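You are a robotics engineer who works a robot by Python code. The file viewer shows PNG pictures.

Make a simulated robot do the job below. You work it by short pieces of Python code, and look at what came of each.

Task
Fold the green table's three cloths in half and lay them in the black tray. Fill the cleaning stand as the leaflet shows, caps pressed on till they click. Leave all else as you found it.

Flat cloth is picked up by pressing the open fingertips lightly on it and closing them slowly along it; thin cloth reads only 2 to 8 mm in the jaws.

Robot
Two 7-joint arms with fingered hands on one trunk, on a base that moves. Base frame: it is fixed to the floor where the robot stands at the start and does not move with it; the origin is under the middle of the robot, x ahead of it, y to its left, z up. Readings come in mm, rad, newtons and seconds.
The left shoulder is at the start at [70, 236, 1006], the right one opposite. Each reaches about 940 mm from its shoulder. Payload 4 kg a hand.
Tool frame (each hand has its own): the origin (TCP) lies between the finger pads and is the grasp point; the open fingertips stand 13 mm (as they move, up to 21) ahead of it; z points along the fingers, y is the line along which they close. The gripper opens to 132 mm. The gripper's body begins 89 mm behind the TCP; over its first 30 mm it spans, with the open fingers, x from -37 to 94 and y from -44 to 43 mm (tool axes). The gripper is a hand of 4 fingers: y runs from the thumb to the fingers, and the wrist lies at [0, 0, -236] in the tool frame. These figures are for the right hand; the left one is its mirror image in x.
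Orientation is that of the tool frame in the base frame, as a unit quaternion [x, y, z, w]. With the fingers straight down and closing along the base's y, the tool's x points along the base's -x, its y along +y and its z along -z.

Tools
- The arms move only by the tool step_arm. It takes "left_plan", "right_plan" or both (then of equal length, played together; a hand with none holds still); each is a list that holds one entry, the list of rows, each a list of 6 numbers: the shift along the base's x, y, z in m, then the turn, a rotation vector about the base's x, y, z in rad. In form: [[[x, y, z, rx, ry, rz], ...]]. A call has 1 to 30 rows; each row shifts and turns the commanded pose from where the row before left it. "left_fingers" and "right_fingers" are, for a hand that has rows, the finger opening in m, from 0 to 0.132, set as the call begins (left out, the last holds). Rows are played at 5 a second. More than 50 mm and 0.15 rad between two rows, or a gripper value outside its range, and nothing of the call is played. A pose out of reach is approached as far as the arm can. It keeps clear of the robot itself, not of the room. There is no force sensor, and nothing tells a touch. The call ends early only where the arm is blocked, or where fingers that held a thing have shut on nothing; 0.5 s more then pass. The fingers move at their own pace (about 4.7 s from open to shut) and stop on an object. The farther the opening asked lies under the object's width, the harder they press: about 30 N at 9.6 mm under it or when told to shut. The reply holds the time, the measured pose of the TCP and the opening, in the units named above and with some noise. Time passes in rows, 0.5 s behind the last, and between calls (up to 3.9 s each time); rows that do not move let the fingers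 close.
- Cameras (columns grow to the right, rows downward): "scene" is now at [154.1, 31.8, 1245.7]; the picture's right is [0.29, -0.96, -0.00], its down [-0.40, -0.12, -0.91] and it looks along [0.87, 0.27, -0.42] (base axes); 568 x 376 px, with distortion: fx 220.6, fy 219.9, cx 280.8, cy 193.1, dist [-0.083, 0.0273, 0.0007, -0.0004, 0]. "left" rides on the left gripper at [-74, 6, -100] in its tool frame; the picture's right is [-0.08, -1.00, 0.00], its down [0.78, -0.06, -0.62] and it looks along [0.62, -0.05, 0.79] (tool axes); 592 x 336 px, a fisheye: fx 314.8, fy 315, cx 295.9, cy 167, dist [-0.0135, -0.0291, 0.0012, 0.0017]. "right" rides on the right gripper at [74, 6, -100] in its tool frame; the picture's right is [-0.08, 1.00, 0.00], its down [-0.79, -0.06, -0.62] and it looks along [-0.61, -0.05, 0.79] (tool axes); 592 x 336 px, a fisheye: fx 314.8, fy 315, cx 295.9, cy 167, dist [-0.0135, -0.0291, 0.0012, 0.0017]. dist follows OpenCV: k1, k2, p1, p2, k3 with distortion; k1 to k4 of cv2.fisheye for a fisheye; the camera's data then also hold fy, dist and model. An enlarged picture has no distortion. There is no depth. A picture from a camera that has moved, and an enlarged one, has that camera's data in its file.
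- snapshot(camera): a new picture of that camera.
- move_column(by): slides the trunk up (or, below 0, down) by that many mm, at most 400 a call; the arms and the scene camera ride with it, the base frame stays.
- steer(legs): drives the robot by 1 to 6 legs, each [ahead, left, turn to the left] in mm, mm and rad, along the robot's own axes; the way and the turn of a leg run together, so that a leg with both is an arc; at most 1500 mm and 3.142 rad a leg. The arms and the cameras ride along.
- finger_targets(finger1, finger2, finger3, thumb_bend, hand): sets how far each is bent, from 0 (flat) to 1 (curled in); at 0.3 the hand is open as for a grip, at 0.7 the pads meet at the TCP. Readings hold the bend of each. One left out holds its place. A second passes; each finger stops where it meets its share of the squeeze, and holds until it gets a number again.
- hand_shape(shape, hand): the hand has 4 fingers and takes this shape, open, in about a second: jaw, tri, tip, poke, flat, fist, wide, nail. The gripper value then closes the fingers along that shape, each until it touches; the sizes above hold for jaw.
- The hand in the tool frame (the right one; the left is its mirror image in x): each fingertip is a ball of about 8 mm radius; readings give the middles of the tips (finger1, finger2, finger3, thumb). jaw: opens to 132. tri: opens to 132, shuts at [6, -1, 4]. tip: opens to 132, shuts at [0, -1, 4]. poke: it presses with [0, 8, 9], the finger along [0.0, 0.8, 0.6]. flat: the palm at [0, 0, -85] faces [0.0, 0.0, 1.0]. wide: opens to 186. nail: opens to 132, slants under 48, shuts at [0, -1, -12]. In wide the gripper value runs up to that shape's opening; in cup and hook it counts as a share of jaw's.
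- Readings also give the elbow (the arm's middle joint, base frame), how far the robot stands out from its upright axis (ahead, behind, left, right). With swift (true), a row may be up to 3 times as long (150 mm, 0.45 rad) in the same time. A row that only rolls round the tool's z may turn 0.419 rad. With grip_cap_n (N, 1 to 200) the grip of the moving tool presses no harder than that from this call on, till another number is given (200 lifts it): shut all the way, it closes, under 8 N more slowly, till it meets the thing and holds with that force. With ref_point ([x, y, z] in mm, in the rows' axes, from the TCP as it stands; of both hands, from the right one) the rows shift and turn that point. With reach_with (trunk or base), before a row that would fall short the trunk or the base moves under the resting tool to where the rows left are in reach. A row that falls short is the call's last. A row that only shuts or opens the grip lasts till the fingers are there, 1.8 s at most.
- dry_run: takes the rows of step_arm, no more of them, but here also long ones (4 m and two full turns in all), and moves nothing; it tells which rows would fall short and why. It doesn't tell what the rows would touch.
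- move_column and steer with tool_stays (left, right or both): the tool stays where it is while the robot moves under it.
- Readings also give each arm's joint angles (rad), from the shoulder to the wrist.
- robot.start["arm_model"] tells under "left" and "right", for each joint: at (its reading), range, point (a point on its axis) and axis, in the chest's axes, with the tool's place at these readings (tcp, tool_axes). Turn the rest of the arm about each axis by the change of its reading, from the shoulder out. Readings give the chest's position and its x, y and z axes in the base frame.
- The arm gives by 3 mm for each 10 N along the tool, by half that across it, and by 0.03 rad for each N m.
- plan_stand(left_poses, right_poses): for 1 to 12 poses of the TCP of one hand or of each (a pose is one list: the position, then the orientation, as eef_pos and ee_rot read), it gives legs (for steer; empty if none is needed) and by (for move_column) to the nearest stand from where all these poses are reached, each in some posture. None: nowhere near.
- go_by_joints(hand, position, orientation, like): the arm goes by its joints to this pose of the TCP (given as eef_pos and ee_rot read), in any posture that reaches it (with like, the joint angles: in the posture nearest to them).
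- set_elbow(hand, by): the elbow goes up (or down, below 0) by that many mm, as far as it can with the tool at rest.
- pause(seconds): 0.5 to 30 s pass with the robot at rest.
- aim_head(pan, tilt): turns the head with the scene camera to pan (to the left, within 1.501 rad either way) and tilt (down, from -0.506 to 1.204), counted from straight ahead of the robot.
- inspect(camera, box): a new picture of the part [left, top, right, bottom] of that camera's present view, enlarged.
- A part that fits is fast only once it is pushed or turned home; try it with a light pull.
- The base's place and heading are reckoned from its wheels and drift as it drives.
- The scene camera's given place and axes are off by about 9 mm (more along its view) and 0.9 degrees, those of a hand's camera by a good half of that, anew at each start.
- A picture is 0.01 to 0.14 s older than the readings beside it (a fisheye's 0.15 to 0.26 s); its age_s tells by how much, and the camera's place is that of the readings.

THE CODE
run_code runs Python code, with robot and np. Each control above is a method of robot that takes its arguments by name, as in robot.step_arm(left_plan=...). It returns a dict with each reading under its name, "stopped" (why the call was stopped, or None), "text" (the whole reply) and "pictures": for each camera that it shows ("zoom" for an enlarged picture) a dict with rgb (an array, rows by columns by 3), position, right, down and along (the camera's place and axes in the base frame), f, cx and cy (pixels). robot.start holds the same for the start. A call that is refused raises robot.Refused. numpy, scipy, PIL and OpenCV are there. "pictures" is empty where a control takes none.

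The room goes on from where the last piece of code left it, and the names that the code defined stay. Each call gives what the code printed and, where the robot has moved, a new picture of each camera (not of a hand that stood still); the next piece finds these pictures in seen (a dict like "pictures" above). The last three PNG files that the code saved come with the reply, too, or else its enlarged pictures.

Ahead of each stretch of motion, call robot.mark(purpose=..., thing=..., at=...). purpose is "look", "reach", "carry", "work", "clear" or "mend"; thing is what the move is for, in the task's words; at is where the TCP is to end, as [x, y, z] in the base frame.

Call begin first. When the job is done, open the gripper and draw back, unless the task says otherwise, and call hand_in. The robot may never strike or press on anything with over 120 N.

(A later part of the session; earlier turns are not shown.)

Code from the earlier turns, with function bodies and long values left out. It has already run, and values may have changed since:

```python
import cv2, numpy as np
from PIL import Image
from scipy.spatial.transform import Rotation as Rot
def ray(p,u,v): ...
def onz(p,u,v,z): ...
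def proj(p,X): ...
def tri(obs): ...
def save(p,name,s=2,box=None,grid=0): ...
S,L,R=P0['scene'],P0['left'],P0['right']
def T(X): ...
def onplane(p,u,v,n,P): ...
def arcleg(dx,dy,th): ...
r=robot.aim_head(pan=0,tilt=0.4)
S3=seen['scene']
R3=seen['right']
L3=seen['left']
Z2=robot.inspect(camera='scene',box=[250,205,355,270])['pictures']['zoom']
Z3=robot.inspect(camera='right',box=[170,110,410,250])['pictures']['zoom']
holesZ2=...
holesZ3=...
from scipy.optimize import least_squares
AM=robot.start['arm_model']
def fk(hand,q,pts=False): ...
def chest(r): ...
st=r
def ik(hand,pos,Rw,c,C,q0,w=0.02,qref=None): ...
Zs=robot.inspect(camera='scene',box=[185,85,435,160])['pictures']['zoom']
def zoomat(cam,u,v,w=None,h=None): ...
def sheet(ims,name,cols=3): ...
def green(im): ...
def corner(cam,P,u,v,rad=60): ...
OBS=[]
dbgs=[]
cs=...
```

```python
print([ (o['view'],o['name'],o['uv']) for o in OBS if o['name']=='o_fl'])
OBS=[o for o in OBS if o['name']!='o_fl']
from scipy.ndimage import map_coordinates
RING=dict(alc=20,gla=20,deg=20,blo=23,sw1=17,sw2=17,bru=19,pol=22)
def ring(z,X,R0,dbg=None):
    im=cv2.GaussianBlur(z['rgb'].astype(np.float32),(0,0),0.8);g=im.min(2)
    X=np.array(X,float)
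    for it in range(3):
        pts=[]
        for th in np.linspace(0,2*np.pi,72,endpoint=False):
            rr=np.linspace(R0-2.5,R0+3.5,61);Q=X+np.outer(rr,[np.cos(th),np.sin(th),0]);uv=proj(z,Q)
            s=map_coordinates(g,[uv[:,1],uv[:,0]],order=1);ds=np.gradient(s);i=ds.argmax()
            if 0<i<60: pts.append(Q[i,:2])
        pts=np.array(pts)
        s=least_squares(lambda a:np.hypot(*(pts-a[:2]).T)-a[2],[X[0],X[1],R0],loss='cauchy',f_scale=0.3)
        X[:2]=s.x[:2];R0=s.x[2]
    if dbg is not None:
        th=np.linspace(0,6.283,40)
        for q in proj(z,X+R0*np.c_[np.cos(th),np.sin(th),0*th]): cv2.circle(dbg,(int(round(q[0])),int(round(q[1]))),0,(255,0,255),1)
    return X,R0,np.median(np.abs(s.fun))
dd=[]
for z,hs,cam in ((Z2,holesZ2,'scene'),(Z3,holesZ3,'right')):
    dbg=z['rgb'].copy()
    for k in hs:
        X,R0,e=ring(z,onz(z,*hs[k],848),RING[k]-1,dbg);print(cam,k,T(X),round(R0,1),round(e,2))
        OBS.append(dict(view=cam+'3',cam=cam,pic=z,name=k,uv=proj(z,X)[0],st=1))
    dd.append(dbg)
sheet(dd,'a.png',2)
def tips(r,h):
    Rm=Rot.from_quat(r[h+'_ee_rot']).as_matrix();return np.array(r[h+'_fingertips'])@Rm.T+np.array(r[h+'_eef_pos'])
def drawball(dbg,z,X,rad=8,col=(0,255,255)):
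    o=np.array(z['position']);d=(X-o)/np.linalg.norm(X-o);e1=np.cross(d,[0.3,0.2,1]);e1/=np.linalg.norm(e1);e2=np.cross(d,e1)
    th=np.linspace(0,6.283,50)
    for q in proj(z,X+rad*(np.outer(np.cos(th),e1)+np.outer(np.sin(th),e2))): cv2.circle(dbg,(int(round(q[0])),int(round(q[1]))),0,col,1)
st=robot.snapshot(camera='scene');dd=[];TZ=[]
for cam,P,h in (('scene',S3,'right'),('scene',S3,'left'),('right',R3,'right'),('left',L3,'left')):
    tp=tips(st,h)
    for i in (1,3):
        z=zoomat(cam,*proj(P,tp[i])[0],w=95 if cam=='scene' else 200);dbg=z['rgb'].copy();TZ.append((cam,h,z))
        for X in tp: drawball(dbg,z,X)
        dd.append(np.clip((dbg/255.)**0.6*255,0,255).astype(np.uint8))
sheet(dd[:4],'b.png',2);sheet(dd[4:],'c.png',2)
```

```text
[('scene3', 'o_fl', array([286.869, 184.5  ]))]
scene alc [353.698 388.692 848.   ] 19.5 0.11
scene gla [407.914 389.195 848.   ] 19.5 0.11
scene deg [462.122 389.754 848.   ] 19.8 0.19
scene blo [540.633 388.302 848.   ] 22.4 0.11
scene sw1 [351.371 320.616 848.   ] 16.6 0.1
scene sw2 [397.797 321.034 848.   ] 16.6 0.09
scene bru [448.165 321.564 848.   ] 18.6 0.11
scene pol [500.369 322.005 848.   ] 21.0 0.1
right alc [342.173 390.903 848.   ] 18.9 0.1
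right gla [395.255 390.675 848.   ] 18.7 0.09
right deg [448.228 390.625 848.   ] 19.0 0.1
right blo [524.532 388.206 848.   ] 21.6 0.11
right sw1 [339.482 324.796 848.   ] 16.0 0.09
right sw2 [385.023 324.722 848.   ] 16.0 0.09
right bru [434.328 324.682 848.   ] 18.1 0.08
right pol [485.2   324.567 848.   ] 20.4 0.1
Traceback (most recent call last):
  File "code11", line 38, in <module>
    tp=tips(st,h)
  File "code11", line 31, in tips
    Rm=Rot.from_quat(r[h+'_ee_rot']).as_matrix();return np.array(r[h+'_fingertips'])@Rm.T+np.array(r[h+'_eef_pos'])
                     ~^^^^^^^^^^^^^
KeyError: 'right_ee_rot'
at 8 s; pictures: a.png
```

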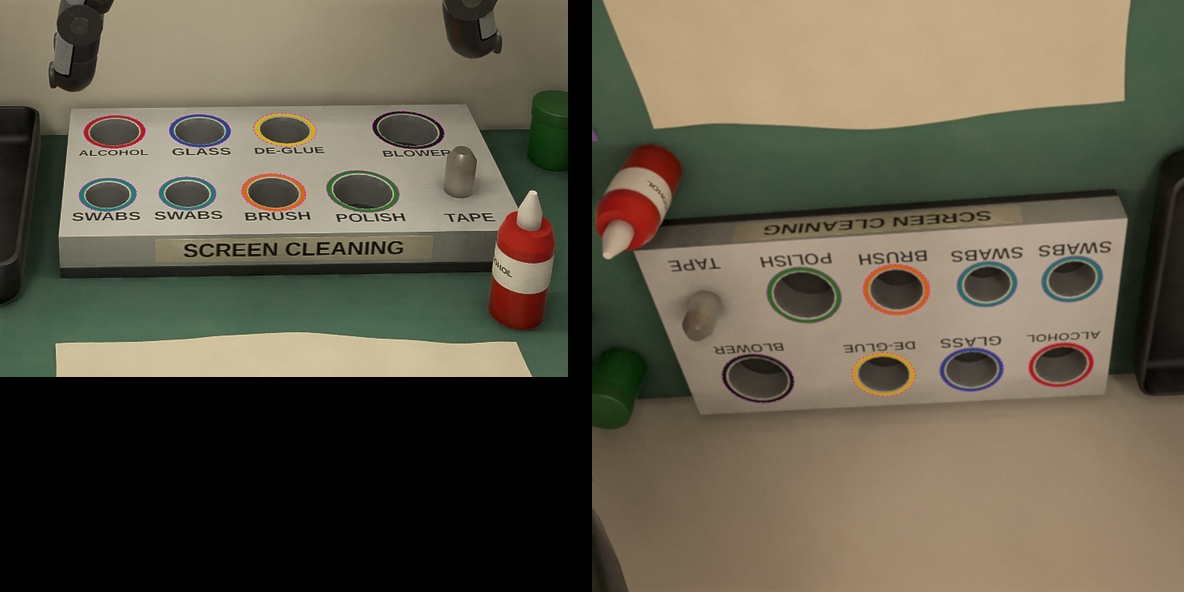

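```python
print(st.keys());st=r;dd=[];TZ=[]
for cam,P,h in (('scene',S3,'right'),('scene',S3,'left'),('right',R3,'right'),('left',L3,'left')):
    tp=tips(st,h)
    for i in (1,3):
        z=zoomat(cam,*proj(P,tp[i])[0],w=95 if cam=='scene' else 200);dbg=z['rgb'].copy();TZ.append((cam,h,z))
        for X in tp: drawball(dbg,z,X)
        dd.append(np.clip((dbg/255.)**0.6*255,0,255).astype(np.uint8))
sheet(dd[:4],'b.png',2);sheet(dd[4:],'c.png',2)
```

```text
dict_keys(['stopped', 'text', 'taken', 'pictures'])
at 8 s; pictures: b.png, c.png
```

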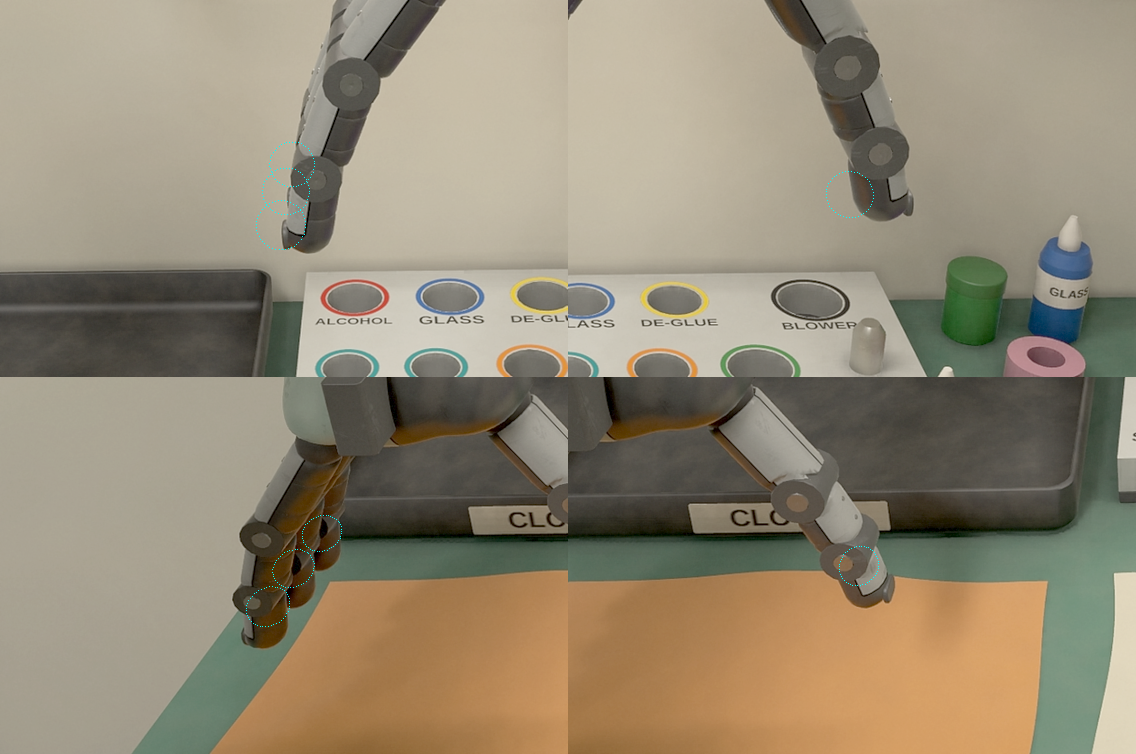

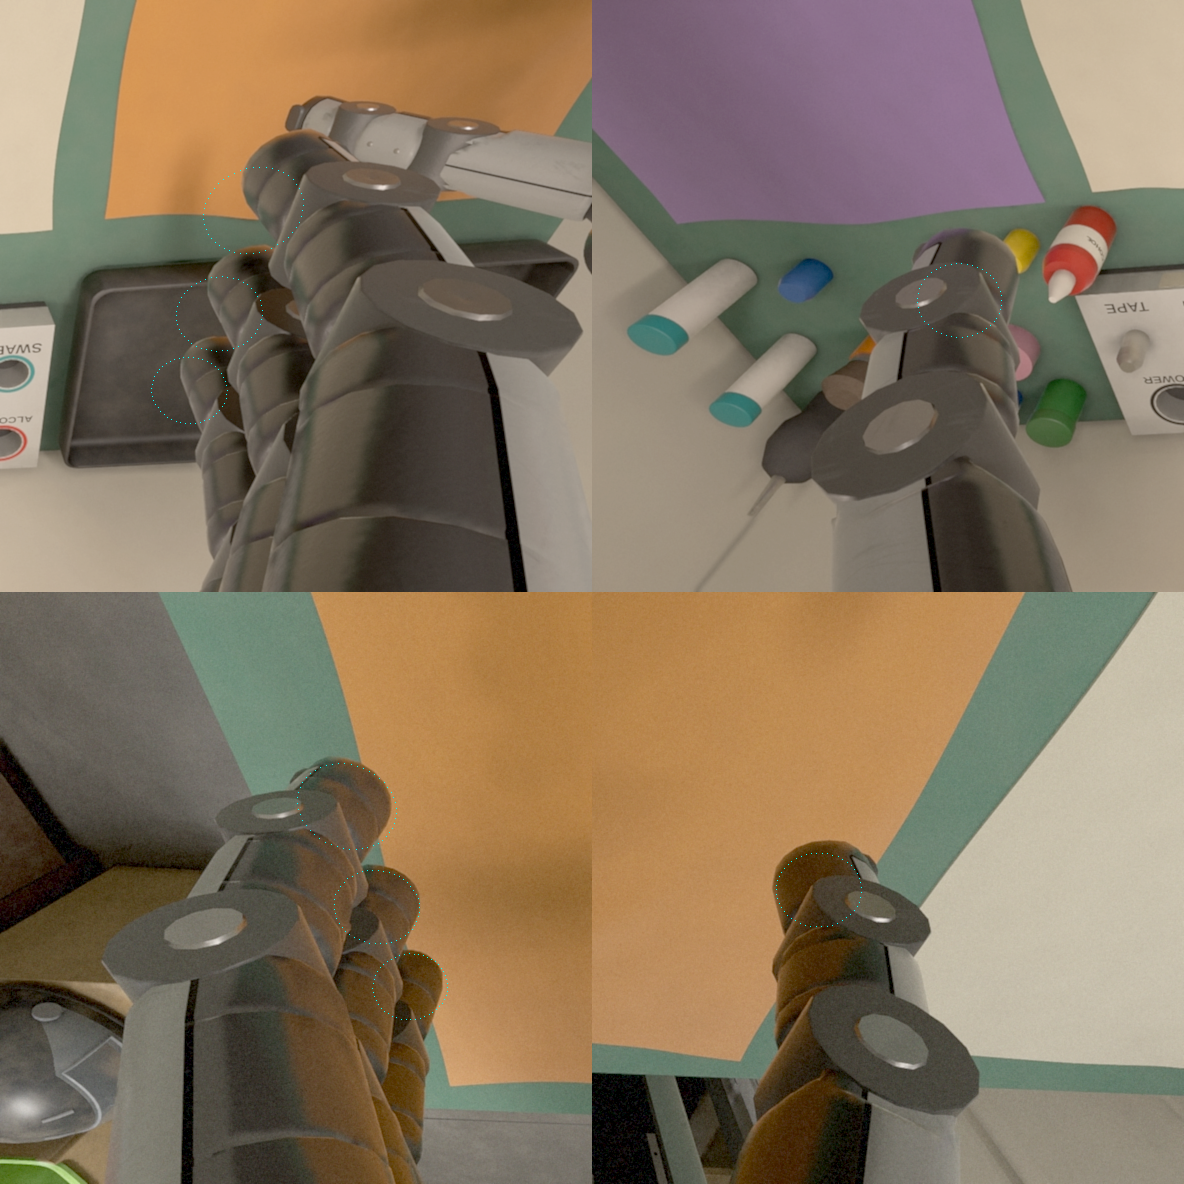

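```python
def tool(r,h): return np.array(r[h+'_eef_pos'],float),Rot.from_quat(r[h+'_ee_rot']).as_matrix()
def addtip(view,cam,z,h,hview,i,uv,r,sig=2.5):
    OBS.append(dict(view=view,cam=cam,pic=z,name=None,tip=tips(r,h)[i],hview=hview,uv=np.array(uv,float),sig=sig,st=1))
PIV={'right3':np.array(st['right_eef_pos']),'left3':np.array(st['left_eef_pos'])}
addtip('scene3','scene',TZ[0][2],'right','right3',0,(309,229),st)
addtip('scene3','scene',TZ[1][2],'right','right3',3,(314,194),st)
for i,uv in ((2,(265,250)),(1,(294,211)),(0,(322,175))): addtip('scene3','scene',TZ[2][2],'left','left3',i,uv,st)
addtip('scene3','scene',TZ[3][2],'left','left3',3,(298,209),st)
for i,uv in ((0,(294,175)),(1,(251,282)),(2,(219,368))): addtip('right3','right',TZ[4][2],'right','right3',i,uv,st,4)
addtip('right3','right',TZ[5][2],'right','right3',3,(377,271),st,4)
for i,uv in ((0,(342,210)),(1,(376,311)),(2,(406,393))): addtip('left3','left',TZ[6][2],'left','left3',i,uv,st,4)
addtip('left3','left',TZ[7][2],'left','left3',3,(227,291),st,4)
CAL={c:np.zeros(6) for c in ('scene','left','right')}
def fix(p,cam,cal=None,ve=None,piv=None):
    cal=CAL[cam] if cal is None else cal
    M=np.c_[p['right'],p['down'],p['along']];u_,_,vt=np.linalg.svd(M);M=u_@vt
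    pos=np.array(p['position'],float)+M@cal[:3];M=M@Rot.from_rotvec(cal[3:]).as_matrix()
    if ve is not None:
        Re=Rot.from_rotvec(ve[3:]).as_matrix();piv=pos if piv is None else piv
        pos=piv+Re@(pos-piv)+ve[:3];M=Re@M
    q=dict(p);q.update(position=pos,right=M[:,0],down=M[:,1],along=M[:,2]);return q
def zgroup(n): return 'zt' if n[:2] in('o_','w_','p_') else 'zs' if n in RING else None
PTS={};VE={};ZG={'zt':806.,'zs':845.}
def BA(verbose=True):
    views=sorted({o['view'] for o in OBS}|{o['hview'] for o in OBS if o.get('hview')});names=sorted({o['name'] for o in OBS if o['name']})
    for n in names:
        if n not in PTS:
            o=[o for o in OBS if o['name']==n][0];PTS[n]=onz(fix(o['pic'],o['cam']),*o['uv'],ZG.get(zgroup(n),830))
    cams=['scene','left','right'];sc=np.array([1,1,1,.002,.002,.002])
    x0=np.r_[np.concatenate([CAL[c]/sc for c in cams]),np.concatenate([VE.get(v,np.zeros(6))/sc for v in views]),np.concatenate([PTS[n] for n in names]),ZG['zt'],ZG['zs']]
    def unpack(x):
        cal={c:x[6*i:6*i+6]*sc for i,c in enumerate(cams)};ve={v:x[18+6*i:24+6*i]*sc for i,v in enumerate(views)};k=18+6*len(views)
        return cal,ve,{n:x[k+3*i:k+3*i+3] for i,n in enumerate(names)},dict(zt=x[-2],zs=x[-1])
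    def f(x,info=False):
        cal,ve,pts,zg=unpack(x);res=[];cache={}
        for o in OBS:
            key=id(o['pic'])
            if key not in cache: cache[key]=fix(o['pic'],o['cam'],cal[o['cam']],ve[o['view']],PIV.get(o['view']))
            p=cache[key]
            if o['name']: X=pts[o['name']]
            else:
                e=ve[o['hview']];pv=PIV[o['hview']];X=pv+Rot.from_rotvec(e[3:]).apply(o['tip']-pv)+e[:3]
            c=X-p['position'];w=c@p['along']
            uv=proj(p,X)[0] if p.get('model') else np.array([p['f']*(c@p['right'])/w+p['cx'],p['f']*(c@p['down'])/w+p['cy']])
            res.append((uv-o['uv'])/o.get('sig',1.5))
        if info: return res
        for c in cams: res.append(cal[c]/(np.array([6,6,9,.01,.01,.01])*(1 if c=='scene' else .6)))
        for v in views: res.append(ve[v]/(np.array([.8,.8,.8,.0015,.0015,.0015]) if v.startswith('scene') else np.array([2,2,2,.004,.004,.004])))
        for n in names:
            if zgroup(n): res.append([(pts[n][2]-zg[zgroup(n)])/(0.4 if zgroup(n)=='zt' else .05)])
        return np.concatenate(res)
    s=least_squares(f,x0,loss='soft_l1',f_scale=2);cal,ve,pts,zg=unpack(s.x)
    CAL.update(cal);VE.update(ve);PTS.update(pts);ZG.update(zg)
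    cov=np.linalg.pinv(s.jac.T@s.jac)
    if verbose:
        print('cost',s.cost,zg,'sd',np.sqrt(np.diag(cov))[-2:]);[print(c,cal[c][:3],np.degrees(cal[c][3:])) for c in cams];[print(v,ve[v][:3],np.degrees(ve[v][3:])) for v in views]
        print('bad',[(o['view'],o['name'],np.round(e,1)) for o,e in zip(OBS,f(s.x,True)) if np.abs(e).max()>2])
BA()
for n in PTS: print(n,T(PTS[n]))
```

```text
cost 833.8897698270289 {'zt': np.float64(803.4100242644209), 'zs': np.float64(833.00655396688)} sd [1.892 2.719]
scene [-7.481 -2.365  9.283] [-0.065  0.097  0.3  ]
left [2.188 1.484 1.483] [ 0.318 -0.695 -0.077]
right [-4.135  5.239  4.73 ] [-0.217 -0.098 -0.061]
left3 [-1.664 -1.995 -1.16 ] [ 0.156  0.361 -0.042]
right3 [2.566 1.265 1.075] [ 0.048 -0.028  0.012]
scene3 [-0.1    0.093  0.012] [-0.001  0.005 -0.005]
bad [('scene3', 'o_nr', array([-2.4, -0.5])), ('scene3', 'w_nl', array([5.6, 0.4])), ('left3', 'w_nl', array([-387.5,   -3.8]))]
alc [346.303 418.511 833.007]
blo [539.051 416.162 833.007]
bru [443.588 348.46  833.007]
deg [458.264 418.507 833.007]
gla [402.316 418.439 833.007]
o_fr [284.749 249.833 803.386]
o_nl [ 30.234  32.253 803.242]
o_nr [277.32   29.007 802.533]
p_fl [597.023 254.898 803.353]
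p_fr [843.663 250.457 803.403]
p_nl [591.536  33.963 803.41 ]
p_nr [837.222  29.581 803.391]
pol [497.364 348.433 833.007]
sw1 [343.584 348.382 833.007]
sw2 [391.578 348.394 833.007]
w_fl [317.022 254.442 803.455]
w_fr [564.901 250.325 803.433]
w_nl [315.345  28.011 810.545]
w_nr [559.053  29.586 803.41 ]
at 8 s; pictures: none, as the robot has not moved
```

```python
for o in OBS:
    if o['view']=='left3' and o['name']=='w_nl': o['name']='w_nr'
BA()
for n in PTS: print(n,T(PTS[n]))
zA=zoomat('scene',500,335,w=110);zB=zoomat('scene',120,335,w=110);zC=zoomat('scene',205,243,w=125);zD=zoomat('scene',410,225,w=110)
sheet([np.clip((z['rgb']/255.)**0.7*255,0,255).astype(np.uint8) for z in (zA,zB,zC,zD)],'a.png',2)
```

```text
cost 10.44152150523172 {'zt': np.float64(803.7927440928136), 'zs': np.float64(833.6790709087987)} sd [1.853 2.661]
scene [-8.667 -1.101  8.648] [0.098 0.208 0.219]
left [1.074 0.781 1.275] [-0.001 -0.311 -0.066]
right [-3.979  5.06   4.624] [-0.322 -0.166 -0.075]
left3 [-1.427 -1.83  -1.121] [0.011 0.251 0.002]
right3 [2.393 1.197 1.167] [ 0.082 -0.083 -0.004]
scene3 [-0.114  0.083 -0.006] [ 0.003  0.002 -0.006]
bad []
alc [346.793 419.028 833.679]
blo [539.766 417.004 833.679]
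bru [444.043 348.886 833.679]
deg [458.834 419.217 833.679]
gla [402.827 419.052 833.679]
o_fr [285.206 250.276 803.735]
o_nl [ 31.563  31.853 803.776]
o_nr [279.053  28.176 803.718]
p_fl [597.684 255.468 803.737]
p_fr [845.208 251.148 803.811]
p_nl [591.611  33.863 803.793]
p_nr [837.892  29.552 803.748]
pol [497.873 348.928 833.679]
sw1 [344.03  348.682 833.679]
sw2 [392.014 348.754 833.679]
w_fl [317.521 254.98  803.868]
w_fr [565.482 250.872 803.815]
w_nl [311.638  32.554 803.793]
w_nr [558.98   29.271 803.928]
at 8 s; pictures: a.png
```

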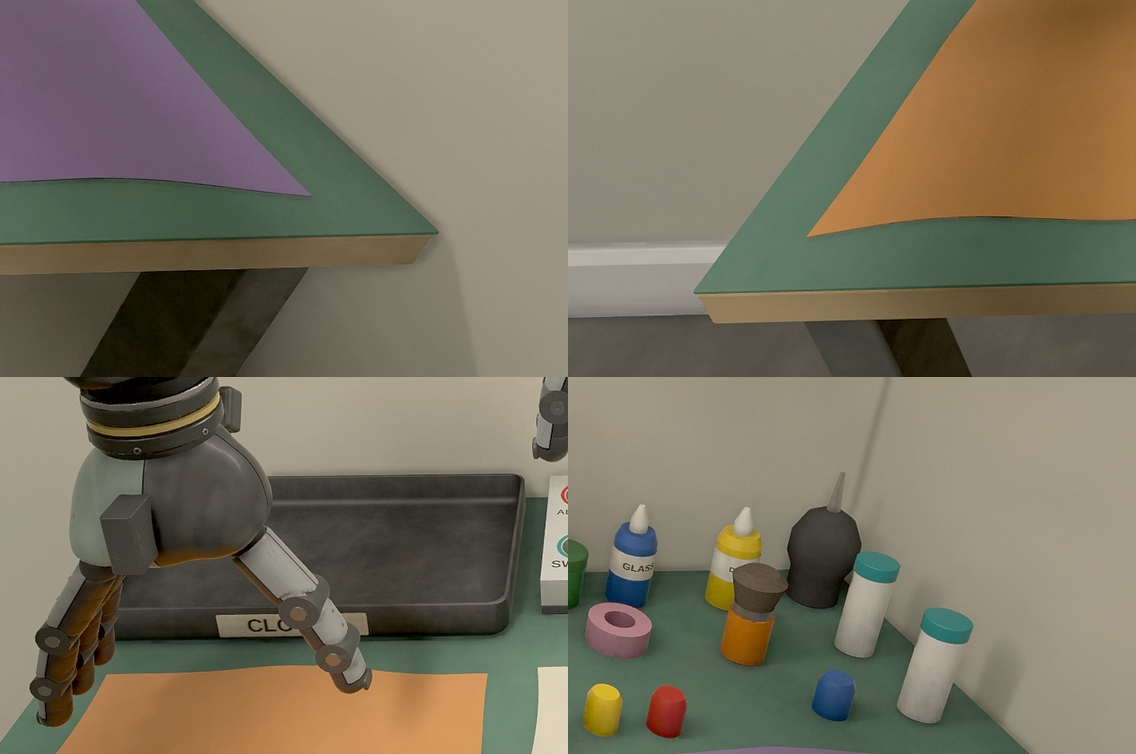

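```python
ZT=802.5
fA,fB,fC,fD=[fix(z,'scene') for z in (zA,zB,zC,zD)]
nr=onz(fA,438,233,ZT);nl=onz(fB,694-568,292,ZT);print(nl,nr,np.linalg.norm(nr-nl))
U=(nr-nl)/np.linalg.norm(nr-nl);V=np.array([-U[1],U[0],0]);O=nl*[1,1,0];print(np.degrees(np.arctan2(U[1],U[0])))
def W(t): return O+t[0]*U+t[1]*V+np.array([0,0,t[2]])
for n in PTS: print(n,T(PTS[n]))
print('back edge',T(onz(fD,680-568,571-377,ZT)),T(onz(fC,535,498-377,ZT)),'right edge',T(onz(fD,1027-568,753-377,ZT)))
print('tray bottom front',T(onz(fC,300,636-377,ZT)),T(onz(fC,490,634-377,ZT)))
vf=T(onz(fC,490,634-377,ZT))[1]
for px in [(490,602),(508,596),(525,478),(515,474),(300,476),(500,500),(300,502)]:
    print(px,T(onplane(fC,px[0],px[1]-377,V,W([0,vf,0]))),T(onz(fC,px[0],px[1]-377,828)),T(onz(fC,px[0],px[1]-377,806)))
fs=fix(Zs,'scene')
for px in [(17,176),(535,175),(20,192),(532,191)]:
    print(px,[T(onplane(fs,*px,V,W([0,v,0]))) for v in (250,280,310)])
print('bracket',T(onplane(fs,103,250,V,W([0,460,0]))),T(onplane(fs,402,250,V,W([0,460,0]))))
print('shelf tri',T(tri([(fs,17,176),(fix(S,'scene'),258,104)])[0]),T(tri([(fs,535,175),(fix(S,'scene'),313,100)])[0]))
print('robot',T(st['robot x, y, heading'][:2]+[0]),T(st['left_eef_pos']),T(st['right_eef_pos']))
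```

```text
[450.836  64.451 802.5  ] [1315.221  -55.237  802.5  ] 872.6321803448454
-7.883407859074077
alc [345.553 405.462 833.679]
blo [538.522 403.045 833.679]
bru [442.66  335.121 833.679]
deg [457.594 405.423 833.679]
gla [401.587 405.371 833.679]
o_fr [283.623 236.835 803.735]
o_nl [ 29.536  18.929 803.776]
o_nr [277.018  14.748 803.718]
p_fl [596.111 241.391 803.737]
p_fr [843.626 236.568 803.811]
p_nl [589.587  19.799 803.793]
p_nr [835.859  14.987 803.748]
pol [496.49  335.054 833.679]
sw1 [342.647 335.122 833.679]
sw2 [390.631 335.096 833.679]
w_fl [315.947 241.473 803.868]
w_fr [563.9   236.861 803.815]
w_nl [309.612  19.06  803.793]
w_nr [556.946  15.274 803.928]
back edge [751.513 450.31  802.5  ] [300.743 449.842 802.5  ] right edge [872.825 239.121 802.5  ]
tray bottom front [150.685 277.318 802.5  ] [281.283 276.309 802.5  ]
(490, 602) [282.832 276.309 829.594] [282.517 278.346 828.   ] [278.178 306.475 806.   ]
(508, 596) [295.269 276.309 834.356] [294.193 284.529 828.   ] [290.468 312.982 806.   ]
(525, 478) [310.724 276.309 926.55 ] [293.988 440.554 828.   ] [290.252 477.22  806.   ]
(515, 474) [304.478 276.309 929.594] [285.054 447.255 828.   ] [280.848 484.274 806.   ]
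(300, 476) [168.087 276.309 930.074] [104.474 448.325 828.   ] [ 90.764 485.4   806.   ]
(500, 500) [293.896 276.309 910.353] [276.458 406.936 828.   ] [271.799 441.833 806.   ]
(300, 502) [165.5   276.309 910.787] [116.237 407.795 828.   ] [103.146 442.736 806.   ]
(17, 176) [array([ 180.804,  250.   , 1217.572]), array([ 169.887,  280.   , 1215.887]), array([ 158.97 ,  310.   , 1214.201])]
(535, 175) [array([ 699.276,  250.   , 1217.337]), array([ 719.093,  280.   , 1215.638]), array([ 738.909,  310.   , 1213.939])]
(20, 192) [array([ 181.343,  250.   , 1202.501]), array([ 170.458,  280.   , 1199.922]), array([ 159.572,  310.   , 1197.344])]
(532, 191) [array([ 700.24 ,  250.   , 1201.943]), array([ 720.114,  280.   , 1199.331]), array([ 739.988,  310.   , 1196.72 ])]
bracket [ 214.397  460.    1101.877] [ 662.814  460.    1099.401]
shelf tri [ 192.862  216.964 1220.594] [ 689.051  234.562 1219.224]
robot [ 373.568 -427.05     0.   ] [146.377 165.287 875.3  ] [ 411.593  133.867 1045.4  ]
at 8 s; pictures: none, as the robot has not moved
```

```python
RT=np.c_[U,V,[0,0,1]]
def ori(yaw=0,pitch=0,roll=0):
    # table axes. roll 0: fingers side (tool y) to +v, thumb near; pitch: fingertips swing toward +v; yaw about up
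    R0=np.array([[1,0,0],[0,1,0],[0,0,-1.]]);R0[:,0]=np.cross(R0[:,1],R0[:,2])
    return RT@Rot.from_euler('z',yaw,degrees=True).as_matrix()@Rot.from_euler('x',pitch,degrees=True).as_matrix()@Rot.from_euler('z',roll,degrees=True).as_matrix()@R0
def stand(u,v,col,yaw=0):
    a=np.arctan2(V[1],V[0])+np.radians(yaw);C=Rot.from_euler('z',a).as_matrix();return W([u,v,1006+col])+C@[5,0,0],C
def sols(h,pos,Rw,c,C,n=14,seed=0):
    rng=np.random.default_rng(seed);lo,hi=np.array(AM[h]['range']).T;out=[]
    for i in range(n):
        q0=rng.uniform(lo,hi);q,e=ik(h,pos,Rw,c,C,q0,w=0.01,qref=(lo+hi)/2*[1,.3,0,1,0,0,0])
        q,e=ik(h,pos,Rw,c,C,q,w=0.001)
        if e<1 and not any(np.abs(q-o).max()<0.2 for o in out): out.append(q)
    return out
def show(h,q,c,C):
    p,Rt,P=fk(h,q,True);lo,hi=np.array(AM[h]['range']).T
    return f"{np.round(q,2)} marg {np.minimum(q-lo,hi-q).min():.2f} elbow {T(C@P[3]+c).round()} j5 {T(C@P[4]+c).round()}"
c,C=stand(430,-330,330)
for h,nm,t,o in [('left','orange',(80,128,820),(0,0,180)),('left','orange',(80,128,820),(0,0,0)),('right','orange',(232,128,820),(0,0,0)),('right','orange',(232,128,820),(0,0,180)),('left','purple',(640,128,820),(0,0,180)),('right','purple',(792,128,820),(0,0,0)),('left','tray',(75,420,900),(0,40,180)),('right','tray',(227,420,900),(0,40,0)),('right','hole',(345,405,900),(0,45,-90)),('right','item',(800,300,850),(0,45,-90))]:
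    print(h,nm,o)
    for q in sols(h,W(t),ori(*o),c,C,8): print('   ',show(h,q,c,C))
```

```text
left orange (0, 0, 180)
    [ 1.48 -0.4   2.13  1.71  0.99 -0.16  0.28] marg 0.00 elbow [ 307.   69. 1290.] j5 [  84.  140. 1134.]
    [ 0.68  0.95 -0.96  1.63 -1.43 -0.47 -1.08] marg 0.04 elbow [ -73. -105. 1176.] j5 [  48.  145. 1126.]
left orange (0, 0, 0)
    [ 1.48 -0.4   2.13  1.71  0.99 -0.16 -2.86] marg 0.00 elbow [ 307.   69. 1290.] j5 [  84.  140. 1134.]
right orange (0, 0, 0)
right orange (0, 0, 180)
left purple (0, 0, 180)
right purple (0, 0, 0)
    [ 1.43 -0.4   2.05  1.69  1.05 -0.19 -2.84] marg 0.00 elbow [ 556.   67. 1276.] j5 [ 788.  142. 1133.]
left tray (0, 40, 180)
    [ 0.91  0.81 -1.1   1.26 -0.62 -0.5  -1.61] marg 0.84 elbow [ -36.  -44. 1190.] j5 [  38.  223. 1133.]
    [ 0.94 -0.4   1.15  1.25  0.64 -0.88  1.47] marg 0.00 elbow [ 305.   17. 1154.] j5 [ 135.  241. 1123.]
right tray (0, 40, 0)
right hole (0, 45, -90)
    [ 1.38 -0.2  -2.07  0.87 -0.75 -0.56 -2.08] marg 0.21 elbow [ 572.   68. 1261.] j5 [ 365.  217. 1140.]
right item (0, 45, -90)
    [ 1.39 -0.4   2.16  1.64  0.5  -0.92 -0.98] marg 0.00 elbow [ 555.   63. 1260.] j5 [ 765.  136. 1087.]
    [ 0.35 -0.4   0.89  1.66 -0.22 -1.07  0.81] marg 0.00 elbow [ 553. -126. 1034.] j5 [ 753.   71. 1008.]
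    [ 1.04  1.1  -1.75  1.66 -0.12 -0.55 -3.  ] marg 0.00 elbow [ 961. -101. 1237.] j5 [ 840.   89. 1069.]
at 8 s; pictures: none, as the robot has not moved
```

```python
def rodr(ax,a):
    K=np.array([[0,-ax[2],ax[1]],[ax[2],0,-ax[0]],[-ax[1],ax[0],0]]);return np.eye(3)+np.sin(a)*K+(1-np.cos(a))*K@K
AX={h:np.array([np.array(a)/np.linalg.norm(a) for a in AM[h]['axis']]) for h in AM};PT={h:np.array(AM[h]['point']) for h in AM};RG={h:np.array(AM[h]['range']) for h in AM}
def fkj(h,q):
    m=AM[h];Rm=np.eye(3);t=np.zeros(3);P=np.zeros((7,3));A=np.zeros((7,3))
    for i in range(7):
        p=PT[h][i];P[i]=Rm@p+t;A[i]=Rm@AX[h][i];Ri=rodr(AX[h][i],q[i]-m['at'][i]);t=t+Rm@(p-Ri@p);Rm=Rm@Ri
    tcp=Rm@np.array(m['tcp'])+t;J=np.r_[np.cross(A,tcp-P).T/300,A.T]
    return tcp,Rm@np.array(m['tool_axes']).T,P,J
def dik(h,q,pos,Rw,c,C,it=30,null=0):
    pl=C.T@(np.array(pos)-c);Rl=C.T@Rw;q=np.array(q,float);lo,hi=RG[h].T
    for k in range(it):
        p,Rt,P,J=fkj(h,q);M=Rl@Rt.T;e=np.r_[(pl-p)/300,cv2.Rodrigues(M)[0][:,0]]
        if np.abs(e).max()<2e-4 and not null: break
        dq=J.T@np.linalg.solve(J@J.T+1e-4*np.eye(6),e)
        if null:
            g=1/(q-lo+.02)**2-1/(hi-q+.02)**2;n=np.linalg.svd(J)[2][-1];dq=dq+n*np.clip(null*(n@g),-.05,.05)
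        q=np.clip(q+dq*min(1,.4/np.abs(dq).max()),lo,hi)
    return q,np.linalg.norm(e)*300
def manifold(h,pos,Rw,c,C,n=60):
    rng=np.random.default_rng(1);lo,hi=RG[h].T;out=[]
    for i in range(n):
        q0=rng.uniform(lo,hi);q0[0]=rng.uniform(-.3,2);q0[1]=rng.uniform(-.3,1.2)
        q,e=dik(h,q0,pos,Rw,c,C,40)
        if e<1 and not any(np.abs(q-o).max()<0.3 for o in out): out.append(q)
    return sorted(out,key=lambda q:q[2])
for nm,b,L_ in [('orange',(200,-330,300,0),[('left',(80,128,820),(0,0,180)),('right',(232,128,820),(0,0,0))]),('tray',(200,-330,300,0),[('left',(75,420,900),(0,40,180)),('right',(227,420,900),(0,40,0))]),('purple',(540,-330,300,-15),[('left',(640,128,820),(0,0,180)),('right',(792,128,820),(0,0,0))])]:
    c,C=stand(*b)
    for h,t,o in L_:
        print(nm,h,o)
        for q in manifold(h,W(t),ori(*o),c,C): print('   ',show(h,q,c,C))
```

```text
orange left (0, 0, 180)
    [ 1.81  0.17 -2.56  1.83 -0.6   0.03 -0.03] marg 0.01 elbow [ -78.   82. 1365.] j5 [  80.  126. 1135.]
    [ 1.61  0.38 -2.22  1.79 -0.94 -0.09 -0.2 ] marg 0.35 elbow [-141.   73. 1301.] j5 [  78.  135. 1135.]
    [ 1.1   0.52 -1.49  1.7  -1.47 -0.42 -0.43] marg 0.00 elbow [-180.   26. 1168.] j5 [  67.  157. 1128.]
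    [ 0.22  0.2  -0.66  1.81  0.81 -1.98  3.  ] marg 0.00 elbow [ -85. -159.  977.] j5 [  90.   57. 1025.]
    [ 0.07 -0.01 -0.3   1.85  0.02 -1.92 -2.87] marg 0.09 elbow [ -21. -205.  962.] j5 [  60.   57. 1029.]
    [ 0.05 -0.13 -0.14  1.84 -0.35 -1.93 -2.67] marg 0.08 elbow [  15. -210.  965.] j5 [  47.   63. 1029.]
    [ 0.09 -0.34  0.14  1.79 -0.95 -2.01 -2.36] marg 0.00 elbow [  78. -197.  982.] j5 [  30.   78. 1023.]
orange right (0, 0, 0)
    [ 1.8  -0.06 -2.51  1.71 -0.6   0.12 -3.  ] marg 0.00 elbow [ 398.   84. 1360.] j5 [ 233.  119. 1134.]
    [ 1.3   0.26 -1.77  1.6  -1.31 -0.26  2.9 ] marg 0.11 elbow [ 497.   71. 1210.] j5 [ 237.  148. 1132.]
    [ 0.25  0.04 -0.73  1.71  0.59 -1.93  0.15] marg 0.07 elbow [ 430. -148.  976.] j5 [ 243.   55. 1029.]
    [ 0.12 -0.13 -0.39  1.73 -0.22 -1.91  0.61] marg 0.10 elbow [ 379. -187.  970.] j5 [ 275.   68. 1031.]
    [ 0.11 -0.22 -0.26  1.71 -0.55 -1.93  0.8 ] marg 0.08 elbow [ 353. -191.  975.] j5 [ 285.   77. 1029.]
tray left (0, 40, 180)
    [ 1.72  0.2  -2.44  1.35 -0.52 -0.34 -0.36] marg 0.12 elbow [ -83.   85. 1336.] j5 [  66.  239. 1154.]
    [ 1.5   0.38 -1.99  1.32 -0.69 -0.52 -0.72] marg 0.58 elbow [-137.   72. 1271.] j5 [  50.  247. 1152.]
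    [ 0.88  0.4  -0.96  1.32 -0.71 -0.97 -1.56] marg 0.75 elbow [-148.    7. 1111.] j5 [  10.  240. 1116.]
    [ 0.67  0.29 -0.64  1.35 -0.5  -1.11 -2.02] marg 0.69 elbow [-115.  -28. 1058.] j5 [  12.  222. 1088.]
    [ 0.55  0.16 -0.47  1.38 -0.21 -1.17 -2.45] marg 0.55 elbow [ -78.  -52. 1029.] j5 [  29.  206. 1069.]
    [ 0.48 -0.01 -0.33  1.38  0.19 -1.17 -3.  ] marg 0.00 elbow [ -22.  -71. 1013.] j5 [  65.  194. 1058.]
    [ 0.47 -0.11 -0.24  1.37  0.39 -1.14  3.  ] marg 0.00 elbow [  11.  -75. 1014.] j5 [  85.  193. 1061.]
    [ 0.51 -0.4   0.07  1.32  0.71 -0.97  2.37] marg 0.00 elbow [  99.  -74. 1043.] j5 [ 120.  204. 1085.]
tray right (0, 40, 0)
    [ 1.68 -0.04 -2.41  1.18 -0.64 -0.29  2.91] marg 0.09 elbow [ 402.   88. 1321.] j5 [ 232.  236. 1153.]
    [ 1.33  0.19 -1.7   1.14 -0.82 -0.67  2.31] marg 0.59 elbow [ 471.   78. 1222.] j5 [ 263.  254. 1149.]
    [ 1.16  0.22 -1.4   1.14 -0.8  -0.85  2.03] marg 0.62 elbow [ 481.   61. 1175.] j5 [ 279.  255. 1138.]
    [ 0.91  0.19 -1.01  1.19 -0.62 -1.06  1.55] marg 0.59 elbow [ 476.   26. 1109.] j5 [ 295.  242. 1109.]
    [ 0.75  0.12 -0.8   1.23 -0.32 -1.16  1.1 ] marg 0.52 elbow [ 456.   -5. 1068.] j5 [ 291.  223. 1084.]
    [ 0.59 -0.07 -0.58  1.23  0.29 -1.17  0.3 ] marg 0.33 elbow [ 396.  -43. 1035.] j5 [ 249.  196. 1061.]
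    [ 0.56 -0.19 -0.45  1.2   0.54 -1.1  -0.05] marg 0.21 elbow [ 356.  -55. 1035.] j5 [ 223.  192. 1063.]
    [ 0.54 -0.37 -0.24  1.16  0.74 -0.96 -0.45] marg 0.03 elbow [ 303.  -65. 1048.] j5 [ 199.  195. 1078.]
purple left (0, 0, 180)
    [ 1.82 -0.12 -2.57  1.67 -0.53  0.17  0.43] marg 0.00 elbow [ 475.  112. 1367.] j5 [ 635.  116. 1134.]
    [ 1.58  0.12 -2.18  1.61 -0.97 -0.01  0.18] marg 0.39 elbow [ 408.  140. 1294.] j5 [ 640.  129. 1135.]
    [ 1.29  0.23 -1.75  1.54 -1.32 -0.26 -0.01] marg 0.15 elbow [ 369.  132. 1209.] j5 [ 640.  148. 1132.]
    [ 0.34  0.05 -0.83  1.63  0.85 -1.96 -2.89] marg 0.05 elbow [374. -69. 986.] j5 [ 622.   58. 1027.]
    [ 0.21 -0.05 -0.58  1.69  0.24 -1.9  -2.53] marg 0.11 elbow [ 389. -114.  974.] j5 [ 597.   67. 1031.]
    [ 0.15 -0.18 -0.33  1.68 -0.37 -1.9  -2.16] marg 0.10 elbow [ 423. -142.  975.] j5 [ 579.   87. 1031.]
    [ 0.15 -0.32 -0.12  1.62 -0.88 -1.96 -1.86] marg 0.05 elbow [ 463. -151.  987.] j5 [ 571.  107. 1026.]
purple right (0, 0, 0)
    [ 1.69  0.27 -2.37  1.64 -0.8   0.07  2.65] marg 0.20 elbow [ 946.  -13. 1326.] j5 [ 789.  123. 1135.]
    [ 1.34  0.45 -1.79  1.56 -1.25 -0.2   2.4 ] marg 0.22 elbow [ 989.  -50. 1227.] j5 [ 802.  139. 1133.]
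    [ 1.12  0.47 -1.44  1.5  -1.46 -0.39  2.3 ] marg 0.00 elbow [ 987.  -72. 1169.] j5 [ 814.  148. 1129.]
    [ 0.31  0.12 -0.59  1.63  0.82 -1.95 -0.5 ] marg 0.06 elbow [ 846. -200.  985.] j5 [ 757.   64. 1027.]
    [ 0.24  0.05 -0.42  1.68  0.43 -1.91 -0.27] marg 0.10 elbow [ 818. -216.  976.] j5 [ 773.   57. 1031.]
    [ 0.18 -0.11 -0.15  1.69 -0.25 -1.9   0.14] marg 0.11 elbow [ 771. -220.  973.] j5 [ 802.   54. 1031.]
    [ 0.26 -0.33  0.22  1.6  -1.05 -2.    0.61] marg 0.01 elbow [ 714. -184.  995.] j5 [ 833.   70. 1024.]
at 8 s; pictures: none, as the robot has not moved
```

```python
for nm,b,L_ in [('orange',(200,-320,380,0),[('left',(80,128,820),(0,0,180)),('right',(232,128,820),(0,0,0)),('right',(232,128,945),(0,30,0))]),('tray',(200,-320,380,0),[('left',(75,420,900),(0,35,180)),('right',(227,420,900),(0,35,0)),('right',(227,340,830),(0,30,0))]),('purple',(530,-320,380,-15),[('left',(640,128,820),(0,0,180)),('right',(792,128,820),(0,0,0))])]:
    c,C=stand(*b)
    for h,t,o in L_:
        print(nm,h,t,o)
        for q in manifold(h,W(t),ori(*o),c,C,40): print('   ',show(h,q,c,C))
```

```text
orange left (80, 128, 820) (0, 0, 180)
    [ 1.47  0.3  -2.33  1.64 -0.79 -0.14 -0.25] marg 0.24 elbow [-115.   86. 1334.] j5 [  77.  139. 1134.]
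    [ 0.89  0.49 -1.41  1.54 -1.35 -0.58 -0.64] marg 0.11 elbow [-170.    5. 1190.] j5 [  55.  163. 1122.]
    [ 0.26  0.13 -0.79  1.51  1.47 -1.85  2.43] marg 0.00 elbow [ -59. -138. 1057.] j5 [ 129.   71. 1035.]
    [ 0.12  0.09 -0.6   1.62  0.96 -1.75  2.77] marg 0.23 elbow [ -48. -179. 1045.] j5 [ 108.   56. 1042.]
    [ 0.06  0.06 -0.49  1.66  0.63 -1.72  3.  ] marg 0.00 elbow [ -42. -198. 1042.] j5 [  91.   51. 1045.]
    [ 0.01  0.   -0.31  1.7   0.05 -1.7  -2.88] marg 0.12 elbow [ -26. -216. 1040.] j5 [  60.   53. 1046.]
    [ 0.08 -0.18  0.07  1.58 -1.17 -1.78 -2.04] marg 0.22 elbow [  26. -188. 1049.] j5 [  11.   93. 1040.]
orange right (232, 128, 820) (0, 0, 0)
    [ 1.15  0.23 -1.81  1.44 -1.18 -0.36  2.76] marg 0.24 elbow [ 486.   64. 1240.] j5 [ 242.  153. 1130.]
    [ 0.91  0.25 -1.43  1.38 -1.39 -0.61  2.6 ] marg 0.08 elbow [ 493.   27. 1180.] j5 [ 255.  166. 1121.]
    [ 0.31 -0.04 -0.88  1.36  1.47 -1.79 -0.6 ] marg 0.00 elbow [ 398. -122. 1064.] j5 [ 189.   65. 1039.]
    [ 0.14 -0.02 -0.66  1.55  0.58 -1.7   0.08] marg 0.31 elbow [ 409. -173. 1047.] j5 [ 238.   51. 1046.]
    [ 0.09 -0.07 -0.44  1.58 -0.21 -1.69  0.65] marg 0.31 elbow [ 399. -189. 1045.] j5 [ 279.   66. 1047.]
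    [ 0.09 -0.1  -0.35  1.55 -0.53 -1.7   0.88] marg 0.30 elbow [ 390. -186. 1046.] j5 [ 292.   78. 1046.]
    [ 0.13 -0.16 -0.23  1.49 -0.95 -1.72  1.2 ] marg 0.24 elbow [ 375. -173. 1052.] j5 [ 304.  100. 1045.]
    [ 0.21 -0.24 -0.08  1.36 -1.47 -1.79  1.6 ] marg 0.00 elbow [ 351. -148. 1064.] j5 [ 308.  130. 1039.]
orange right (232, 128, 945) (0, 30, 0)
    [ 1.81 -0.15 -2.42  2.06 -0.95 -0.6  -2.58] marg 0.15 elbow [ 366.   88. 1445.] j5 [ 208.   10. 1224.]
    [ 0.8   0.36 -1.79  2.    1.47 -1.77  0.31] marg 0.00 elbow [ 531.  -12. 1148.] j5 [ 256.  -46. 1100.]
    [ 0.62  0.42 -1.56  2.05  1.06 -1.69  0.5 ] marg 0.32 elbow [ 551.  -57. 1118.] j5 [ 269.  -45. 1108.]
    [ 0.46  0.45 -1.33  2.08  0.62 -1.65  0.74] marg 0.36 elbow [ 560.  -96. 1098.] j5 [ 285.  -37. 1116.]
    [ 0.35  0.44 -1.16  2.1   0.26 -1.63  0.95] marg 0.37 elbow [ 558. -122. 1085.] j5 [ 295.  -27. 1123.]
    [ 0.2   0.33 -0.84  2.09 -0.49 -1.64  1.37] marg 0.37 elbow [ 527. -162. 1061.] j5 [ 309.   -1. 1137.]
    [ 0.13  0.2  -0.65  2.06 -0.97 -1.68  1.64] marg 0.33 elbow [ 486. -179. 1048.] j5 [ 310.   19. 1145.]
    [ 0.07 -0.   -0.45  2.   -1.47 -1.77  1.87] marg 0.00 elbow [ 422. -197. 1042.] j5 [ 305.   37. 1148.]
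tray left (75, 420, 900) (0, 35, 180)
    [ 1.57  0.12 -2.52  1.17 -0.46 -0.24 -0.36] marg 0.05 elbow [ -57.   98. 1364.] j5 [  68.  255. 1166.]
    [ 1.4   0.29 -2.08  1.14 -0.61 -0.41 -0.72] marg 0.49 elbow [-106.   85. 1315.] j5 [  55.  262. 1166.]
    [ 0.96  0.38 -1.24  1.13 -0.66 -0.77 -1.42] marg 0.78 elbow [-135.   32. 1206.] j5 [  21.  259. 1145.]
    [ 0.74  0.3  -0.84  1.15 -0.53 -0.94 -1.85] marg 0.71 elbow [-117.   -4. 1152.] j5 [  14.  244. 1121.]
    [ 0.62  0.22 -0.64  1.18 -0.37 -1.02 -2.17] marg 0.63 elbow [ -94.  -27. 1124.] j5 [  20.  230. 1105.]
    [ 0.47 -0.04 -0.29  1.2   0.16 -1.07 -3.  ] marg 0.00 elbow [ -11.  -64. 1092.] j5 [  65.  207. 1085.]
    [ 0.46 -0.15 -0.17  1.18  0.34 -1.03  3.  ] marg 0.00 elbow [  22.  -68. 1094.] j5 [  84.  207. 1088.]
    [ 0.51 -0.38  0.15  1.14  0.59 -0.89  2.46] marg 0.02 elbow [  91.  -64. 1119.] j5 [ 113.  217. 1107.]
tray right (227, 420, 900) (0, 35, 0)
    [ 1.51 -0.1  -2.47  0.97 -0.58 -0.19  2.87] marg 0.10 elbow [ 382.   93. 1342.] j5 [ 231.  252. 1165.]
    [ 1.22  0.11 -1.72  0.93 -0.73 -0.58  2.2 ] marg 0.51 elbow [ 444.   77. 1263.] j5 [ 262.  268. 1162.]
    [ 0.88  0.13 -1.07  0.99 -0.53 -0.94  1.49] marg 0.53 elbow [ 455.   30. 1178.] j5 [ 290.  254. 1129.]
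    [ 0.71  0.06 -0.81  1.03 -0.24 -1.05  1.01] marg 0.46 elbow [ 435.   -3. 1139.] j5 [ 285.  232. 1105.]
    [ 0.57 -0.12 -0.53  1.03  0.24 -1.05  0.32] marg 0.28 elbow [ 380.  -39. 1114.] j5 [ 248.  209. 1089.]
    [ 0.55 -0.35 -0.19  0.97  0.59 -0.89 -0.3 ] marg 0.05 elbow [ 311.  -53. 1126.] j5 [ 209.  208. 1101.]
tray right (227, 340, 830) (0, 30, 0)
    [ 1.42 -0.06 -2.44  1.11 -0.59 -0.31  2.9 ] marg 0.11 elbow [ 394.   89. 1311.] j5 [ 233.  204. 1111.]
    [ 1.09  0.17 -1.72  1.08 -0.72 -0.67  2.25] marg 0.57 elbow [ 464.   59. 1224.] j5 [ 265.  218. 1103.]
    [ 0.73  0.19 -1.11  1.12 -0.51 -0.99  1.54] marg 0.59 elbow [ 474.   -6. 1139.] j5 [ 292.  198. 1071.]
    [ 0.54  0.11 -0.84  1.16 -0.19 -1.09  1.01] marg 0.51 elbow [ 451.  -50. 1100.] j5 [ 286.  172. 1048.]
    [ 0.4  -0.06 -0.6   1.16  0.25 -1.08  0.37] marg 0.34 elbow [ 398.  -90. 1078.] j5 [ 252.  148. 1035.]
    [ 0.34 -0.34 -0.25  1.1   0.62 -0.9  -0.31] marg 0.06 elbow [ 314. -111. 1090.] j5 [ 208.  147. 1048.]
purple left (640, 128, 820) (0, 0, 180)
    [ 1.44  0.01 -2.29  1.43 -0.84 -0.03  0.14] marg 0.28 elbow [ 430.  135. 1323.] j5 [ 640.  130. 1135.]
    [ 1.16  0.16 -1.81  1.35 -1.18 -0.33 -0.14] marg 0.29 elbow [ 379.  121. 1242.] j5 [ 637.  153. 1131.]
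    [ 0.86  0.17 -1.31  1.27 -1.43 -0.69 -0.36] marg 0.04 elbow [ 363.   77. 1167.] j5 [ 622.  175. 1117.]
    [ 0.28 -0.11 -0.78  1.35  1.18 -1.7   3.  ] marg 0.00 elbow [ 409.  -94. 1063.] j5 [ 651.   51. 1046.]
    [ 0.16 -0.07 -0.6   1.49  0.32 -1.68 -2.6 ] marg 0.33 elbow [ 385. -122. 1051.] j5 [ 600.   61. 1048.]
    [ 0.14 -0.1  -0.45  1.5  -0.26 -1.68 -2.16] marg 0.30 elbow [ 389. -128. 1050.] j5 [ 575.   84. 1048.]
    [ 0.21 -0.17 -0.26  1.39 -1.01 -1.69 -1.58] marg 0.23 elbow [ 412. -111. 1059.] j5 [ 562.  128. 1047.]
    [ 0.29 -0.21 -0.18  1.26 -1.45 -1.71 -1.19] marg 0.02 elbow [ 430.  -88. 1071.] j5 [ 568.  157. 1045.]
purple right (792, 128, 820) (0, 0, 0)
    [ 1.57  0.18 -2.54  1.5  -0.61  0.06  2.66] marg 0.03 elbow [ 910.    9. 1362.] j5 [ 790.  124. 1135.]
    [ 1.2   0.43 -1.83  1.41 -1.11 -0.26  2.27] marg 0.36 elbow [ 970.  -50. 1261.] j5 [ 807.  141. 1132.]
    [ 0.93  0.45 -1.37  1.35 -1.33 -0.52  2.08] marg 0.14 elbow [ 965.  -87. 1198.] j5 [ 826.  147. 1124.]
    [ 0.75  0.4  -1.04  1.3  -1.47 -0.74  1.97] marg 0.00 elbow [ 944. -110. 1157.] j5 [ 841.  148. 1114.]
    [ 0.34  0.   -0.58  1.3   1.47 -1.75 -1.18] marg 0.00 elbow [ 797. -172. 1068.] j5 [ 721.   98. 1042.]
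    [ 0.16 -0.   -0.35  1.52  0.45 -1.69 -0.36] marg 0.32 elbow [ 787. -226. 1049.] j5 [ 764.   55. 1047.]
    [ 0.14 -0.04 -0.18  1.54 -0.16 -1.68  0.08] marg 0.32 elbow [ 777. -231. 1047.] j5 [ 799.   50. 1048.]
    [ 0.2  -0.1   0.02  1.45 -0.93 -1.71  0.66] marg 0.30 elbow [ 768. -206. 1054.] j5 [ 840.   67. 1046.]
    [ 0.3  -0.15  0.14  1.3  -1.47 -1.75  1.11] marg 0.00 elbow [ 767. -171. 1068.] j5 [ 861.   93. 1042.]
at 8 s; pictures: none, as the robot has not moved
```

```python
KEYS=['clock','left_width','right_width']
def rep(r,hs=('left','right')):
    global st
    st=r
    print('t',r['clock'],'stopped',r['stopped'],'base',T(r['robot x, y, heading'][:2]+[0])[:2].round(1),round(np.degrees(r['robot x, y, heading'][2]-np.arctan2(V[1],V[0])),1),'chest z',r['chest position'][2])
    for h in hs:
        p,Rm=tool(r,h);M=RT.T@Rm
        print(' ',h,T(p).round(1),'z',M[:,2].round(3),'y',M[:,1].round(3),'w',r[h+'_width'],'bend',r[h+'_bend'],'q',np.round(r[h+'_joint angles'],2),'elbow',T(r[h+'_elbow']).round())
    tail=r['text'].split('head pan, tilt')[-1].split('\n')[1:]
    if tail: print('  ',tail)
robot.mark(purpose='reach',thing='orange cloth',at=W([80,128,850]).tolist())
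r=robot.move_column(by=380,tool_stays='both');rep(r)
```

```text
t 14.6 stopped None base [ 373.6 -427. ] -0.9 chest z 1386.0
  left [146.7 164.8 874.2] z [ 0.001  0.001 -1.   ] y [-1.     0.014 -0.001] w 131.9 bend [0.3, 0.3, 0.3, 0.3] q [ 1.6   0.42 -2.36  1.33 -0.81  0.18 -2.16] elbow [  21.  -21. 1373.]
  right [ 412.3  133.5 1043.8] z [ 0.001  0.004 -1.   ] y [-1.     0.011 -0.001] w 131.9 bend [0.3, 0.3, 0.3, 0.3] q [ 1.89  0.12 -2.15  1.51 -1.05  0.34  1.38] elbow [ 630.  -22. 1478.]
at 15 s; pictures: scene
```

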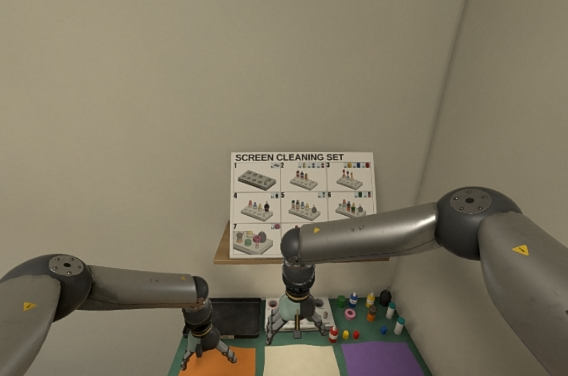

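```python
S4=seen['scene'];st4=st
za=robot.inspect(camera='scene',box=[228,148,312,204])['pictures']['zoom']
zb=robot.inspect(camera='scene',box=[296,148,380,204])['pictures']['zoom']
zc=robot.inspect(camera='scene',box=[226,190,330,259])['pictures']['zoom']
save(za,'a.png',2);save(zb,'b.png',2);save(zc,'c.png',2)
```

```text
at 15 s; pictures: a.png, b.png, c.png
```

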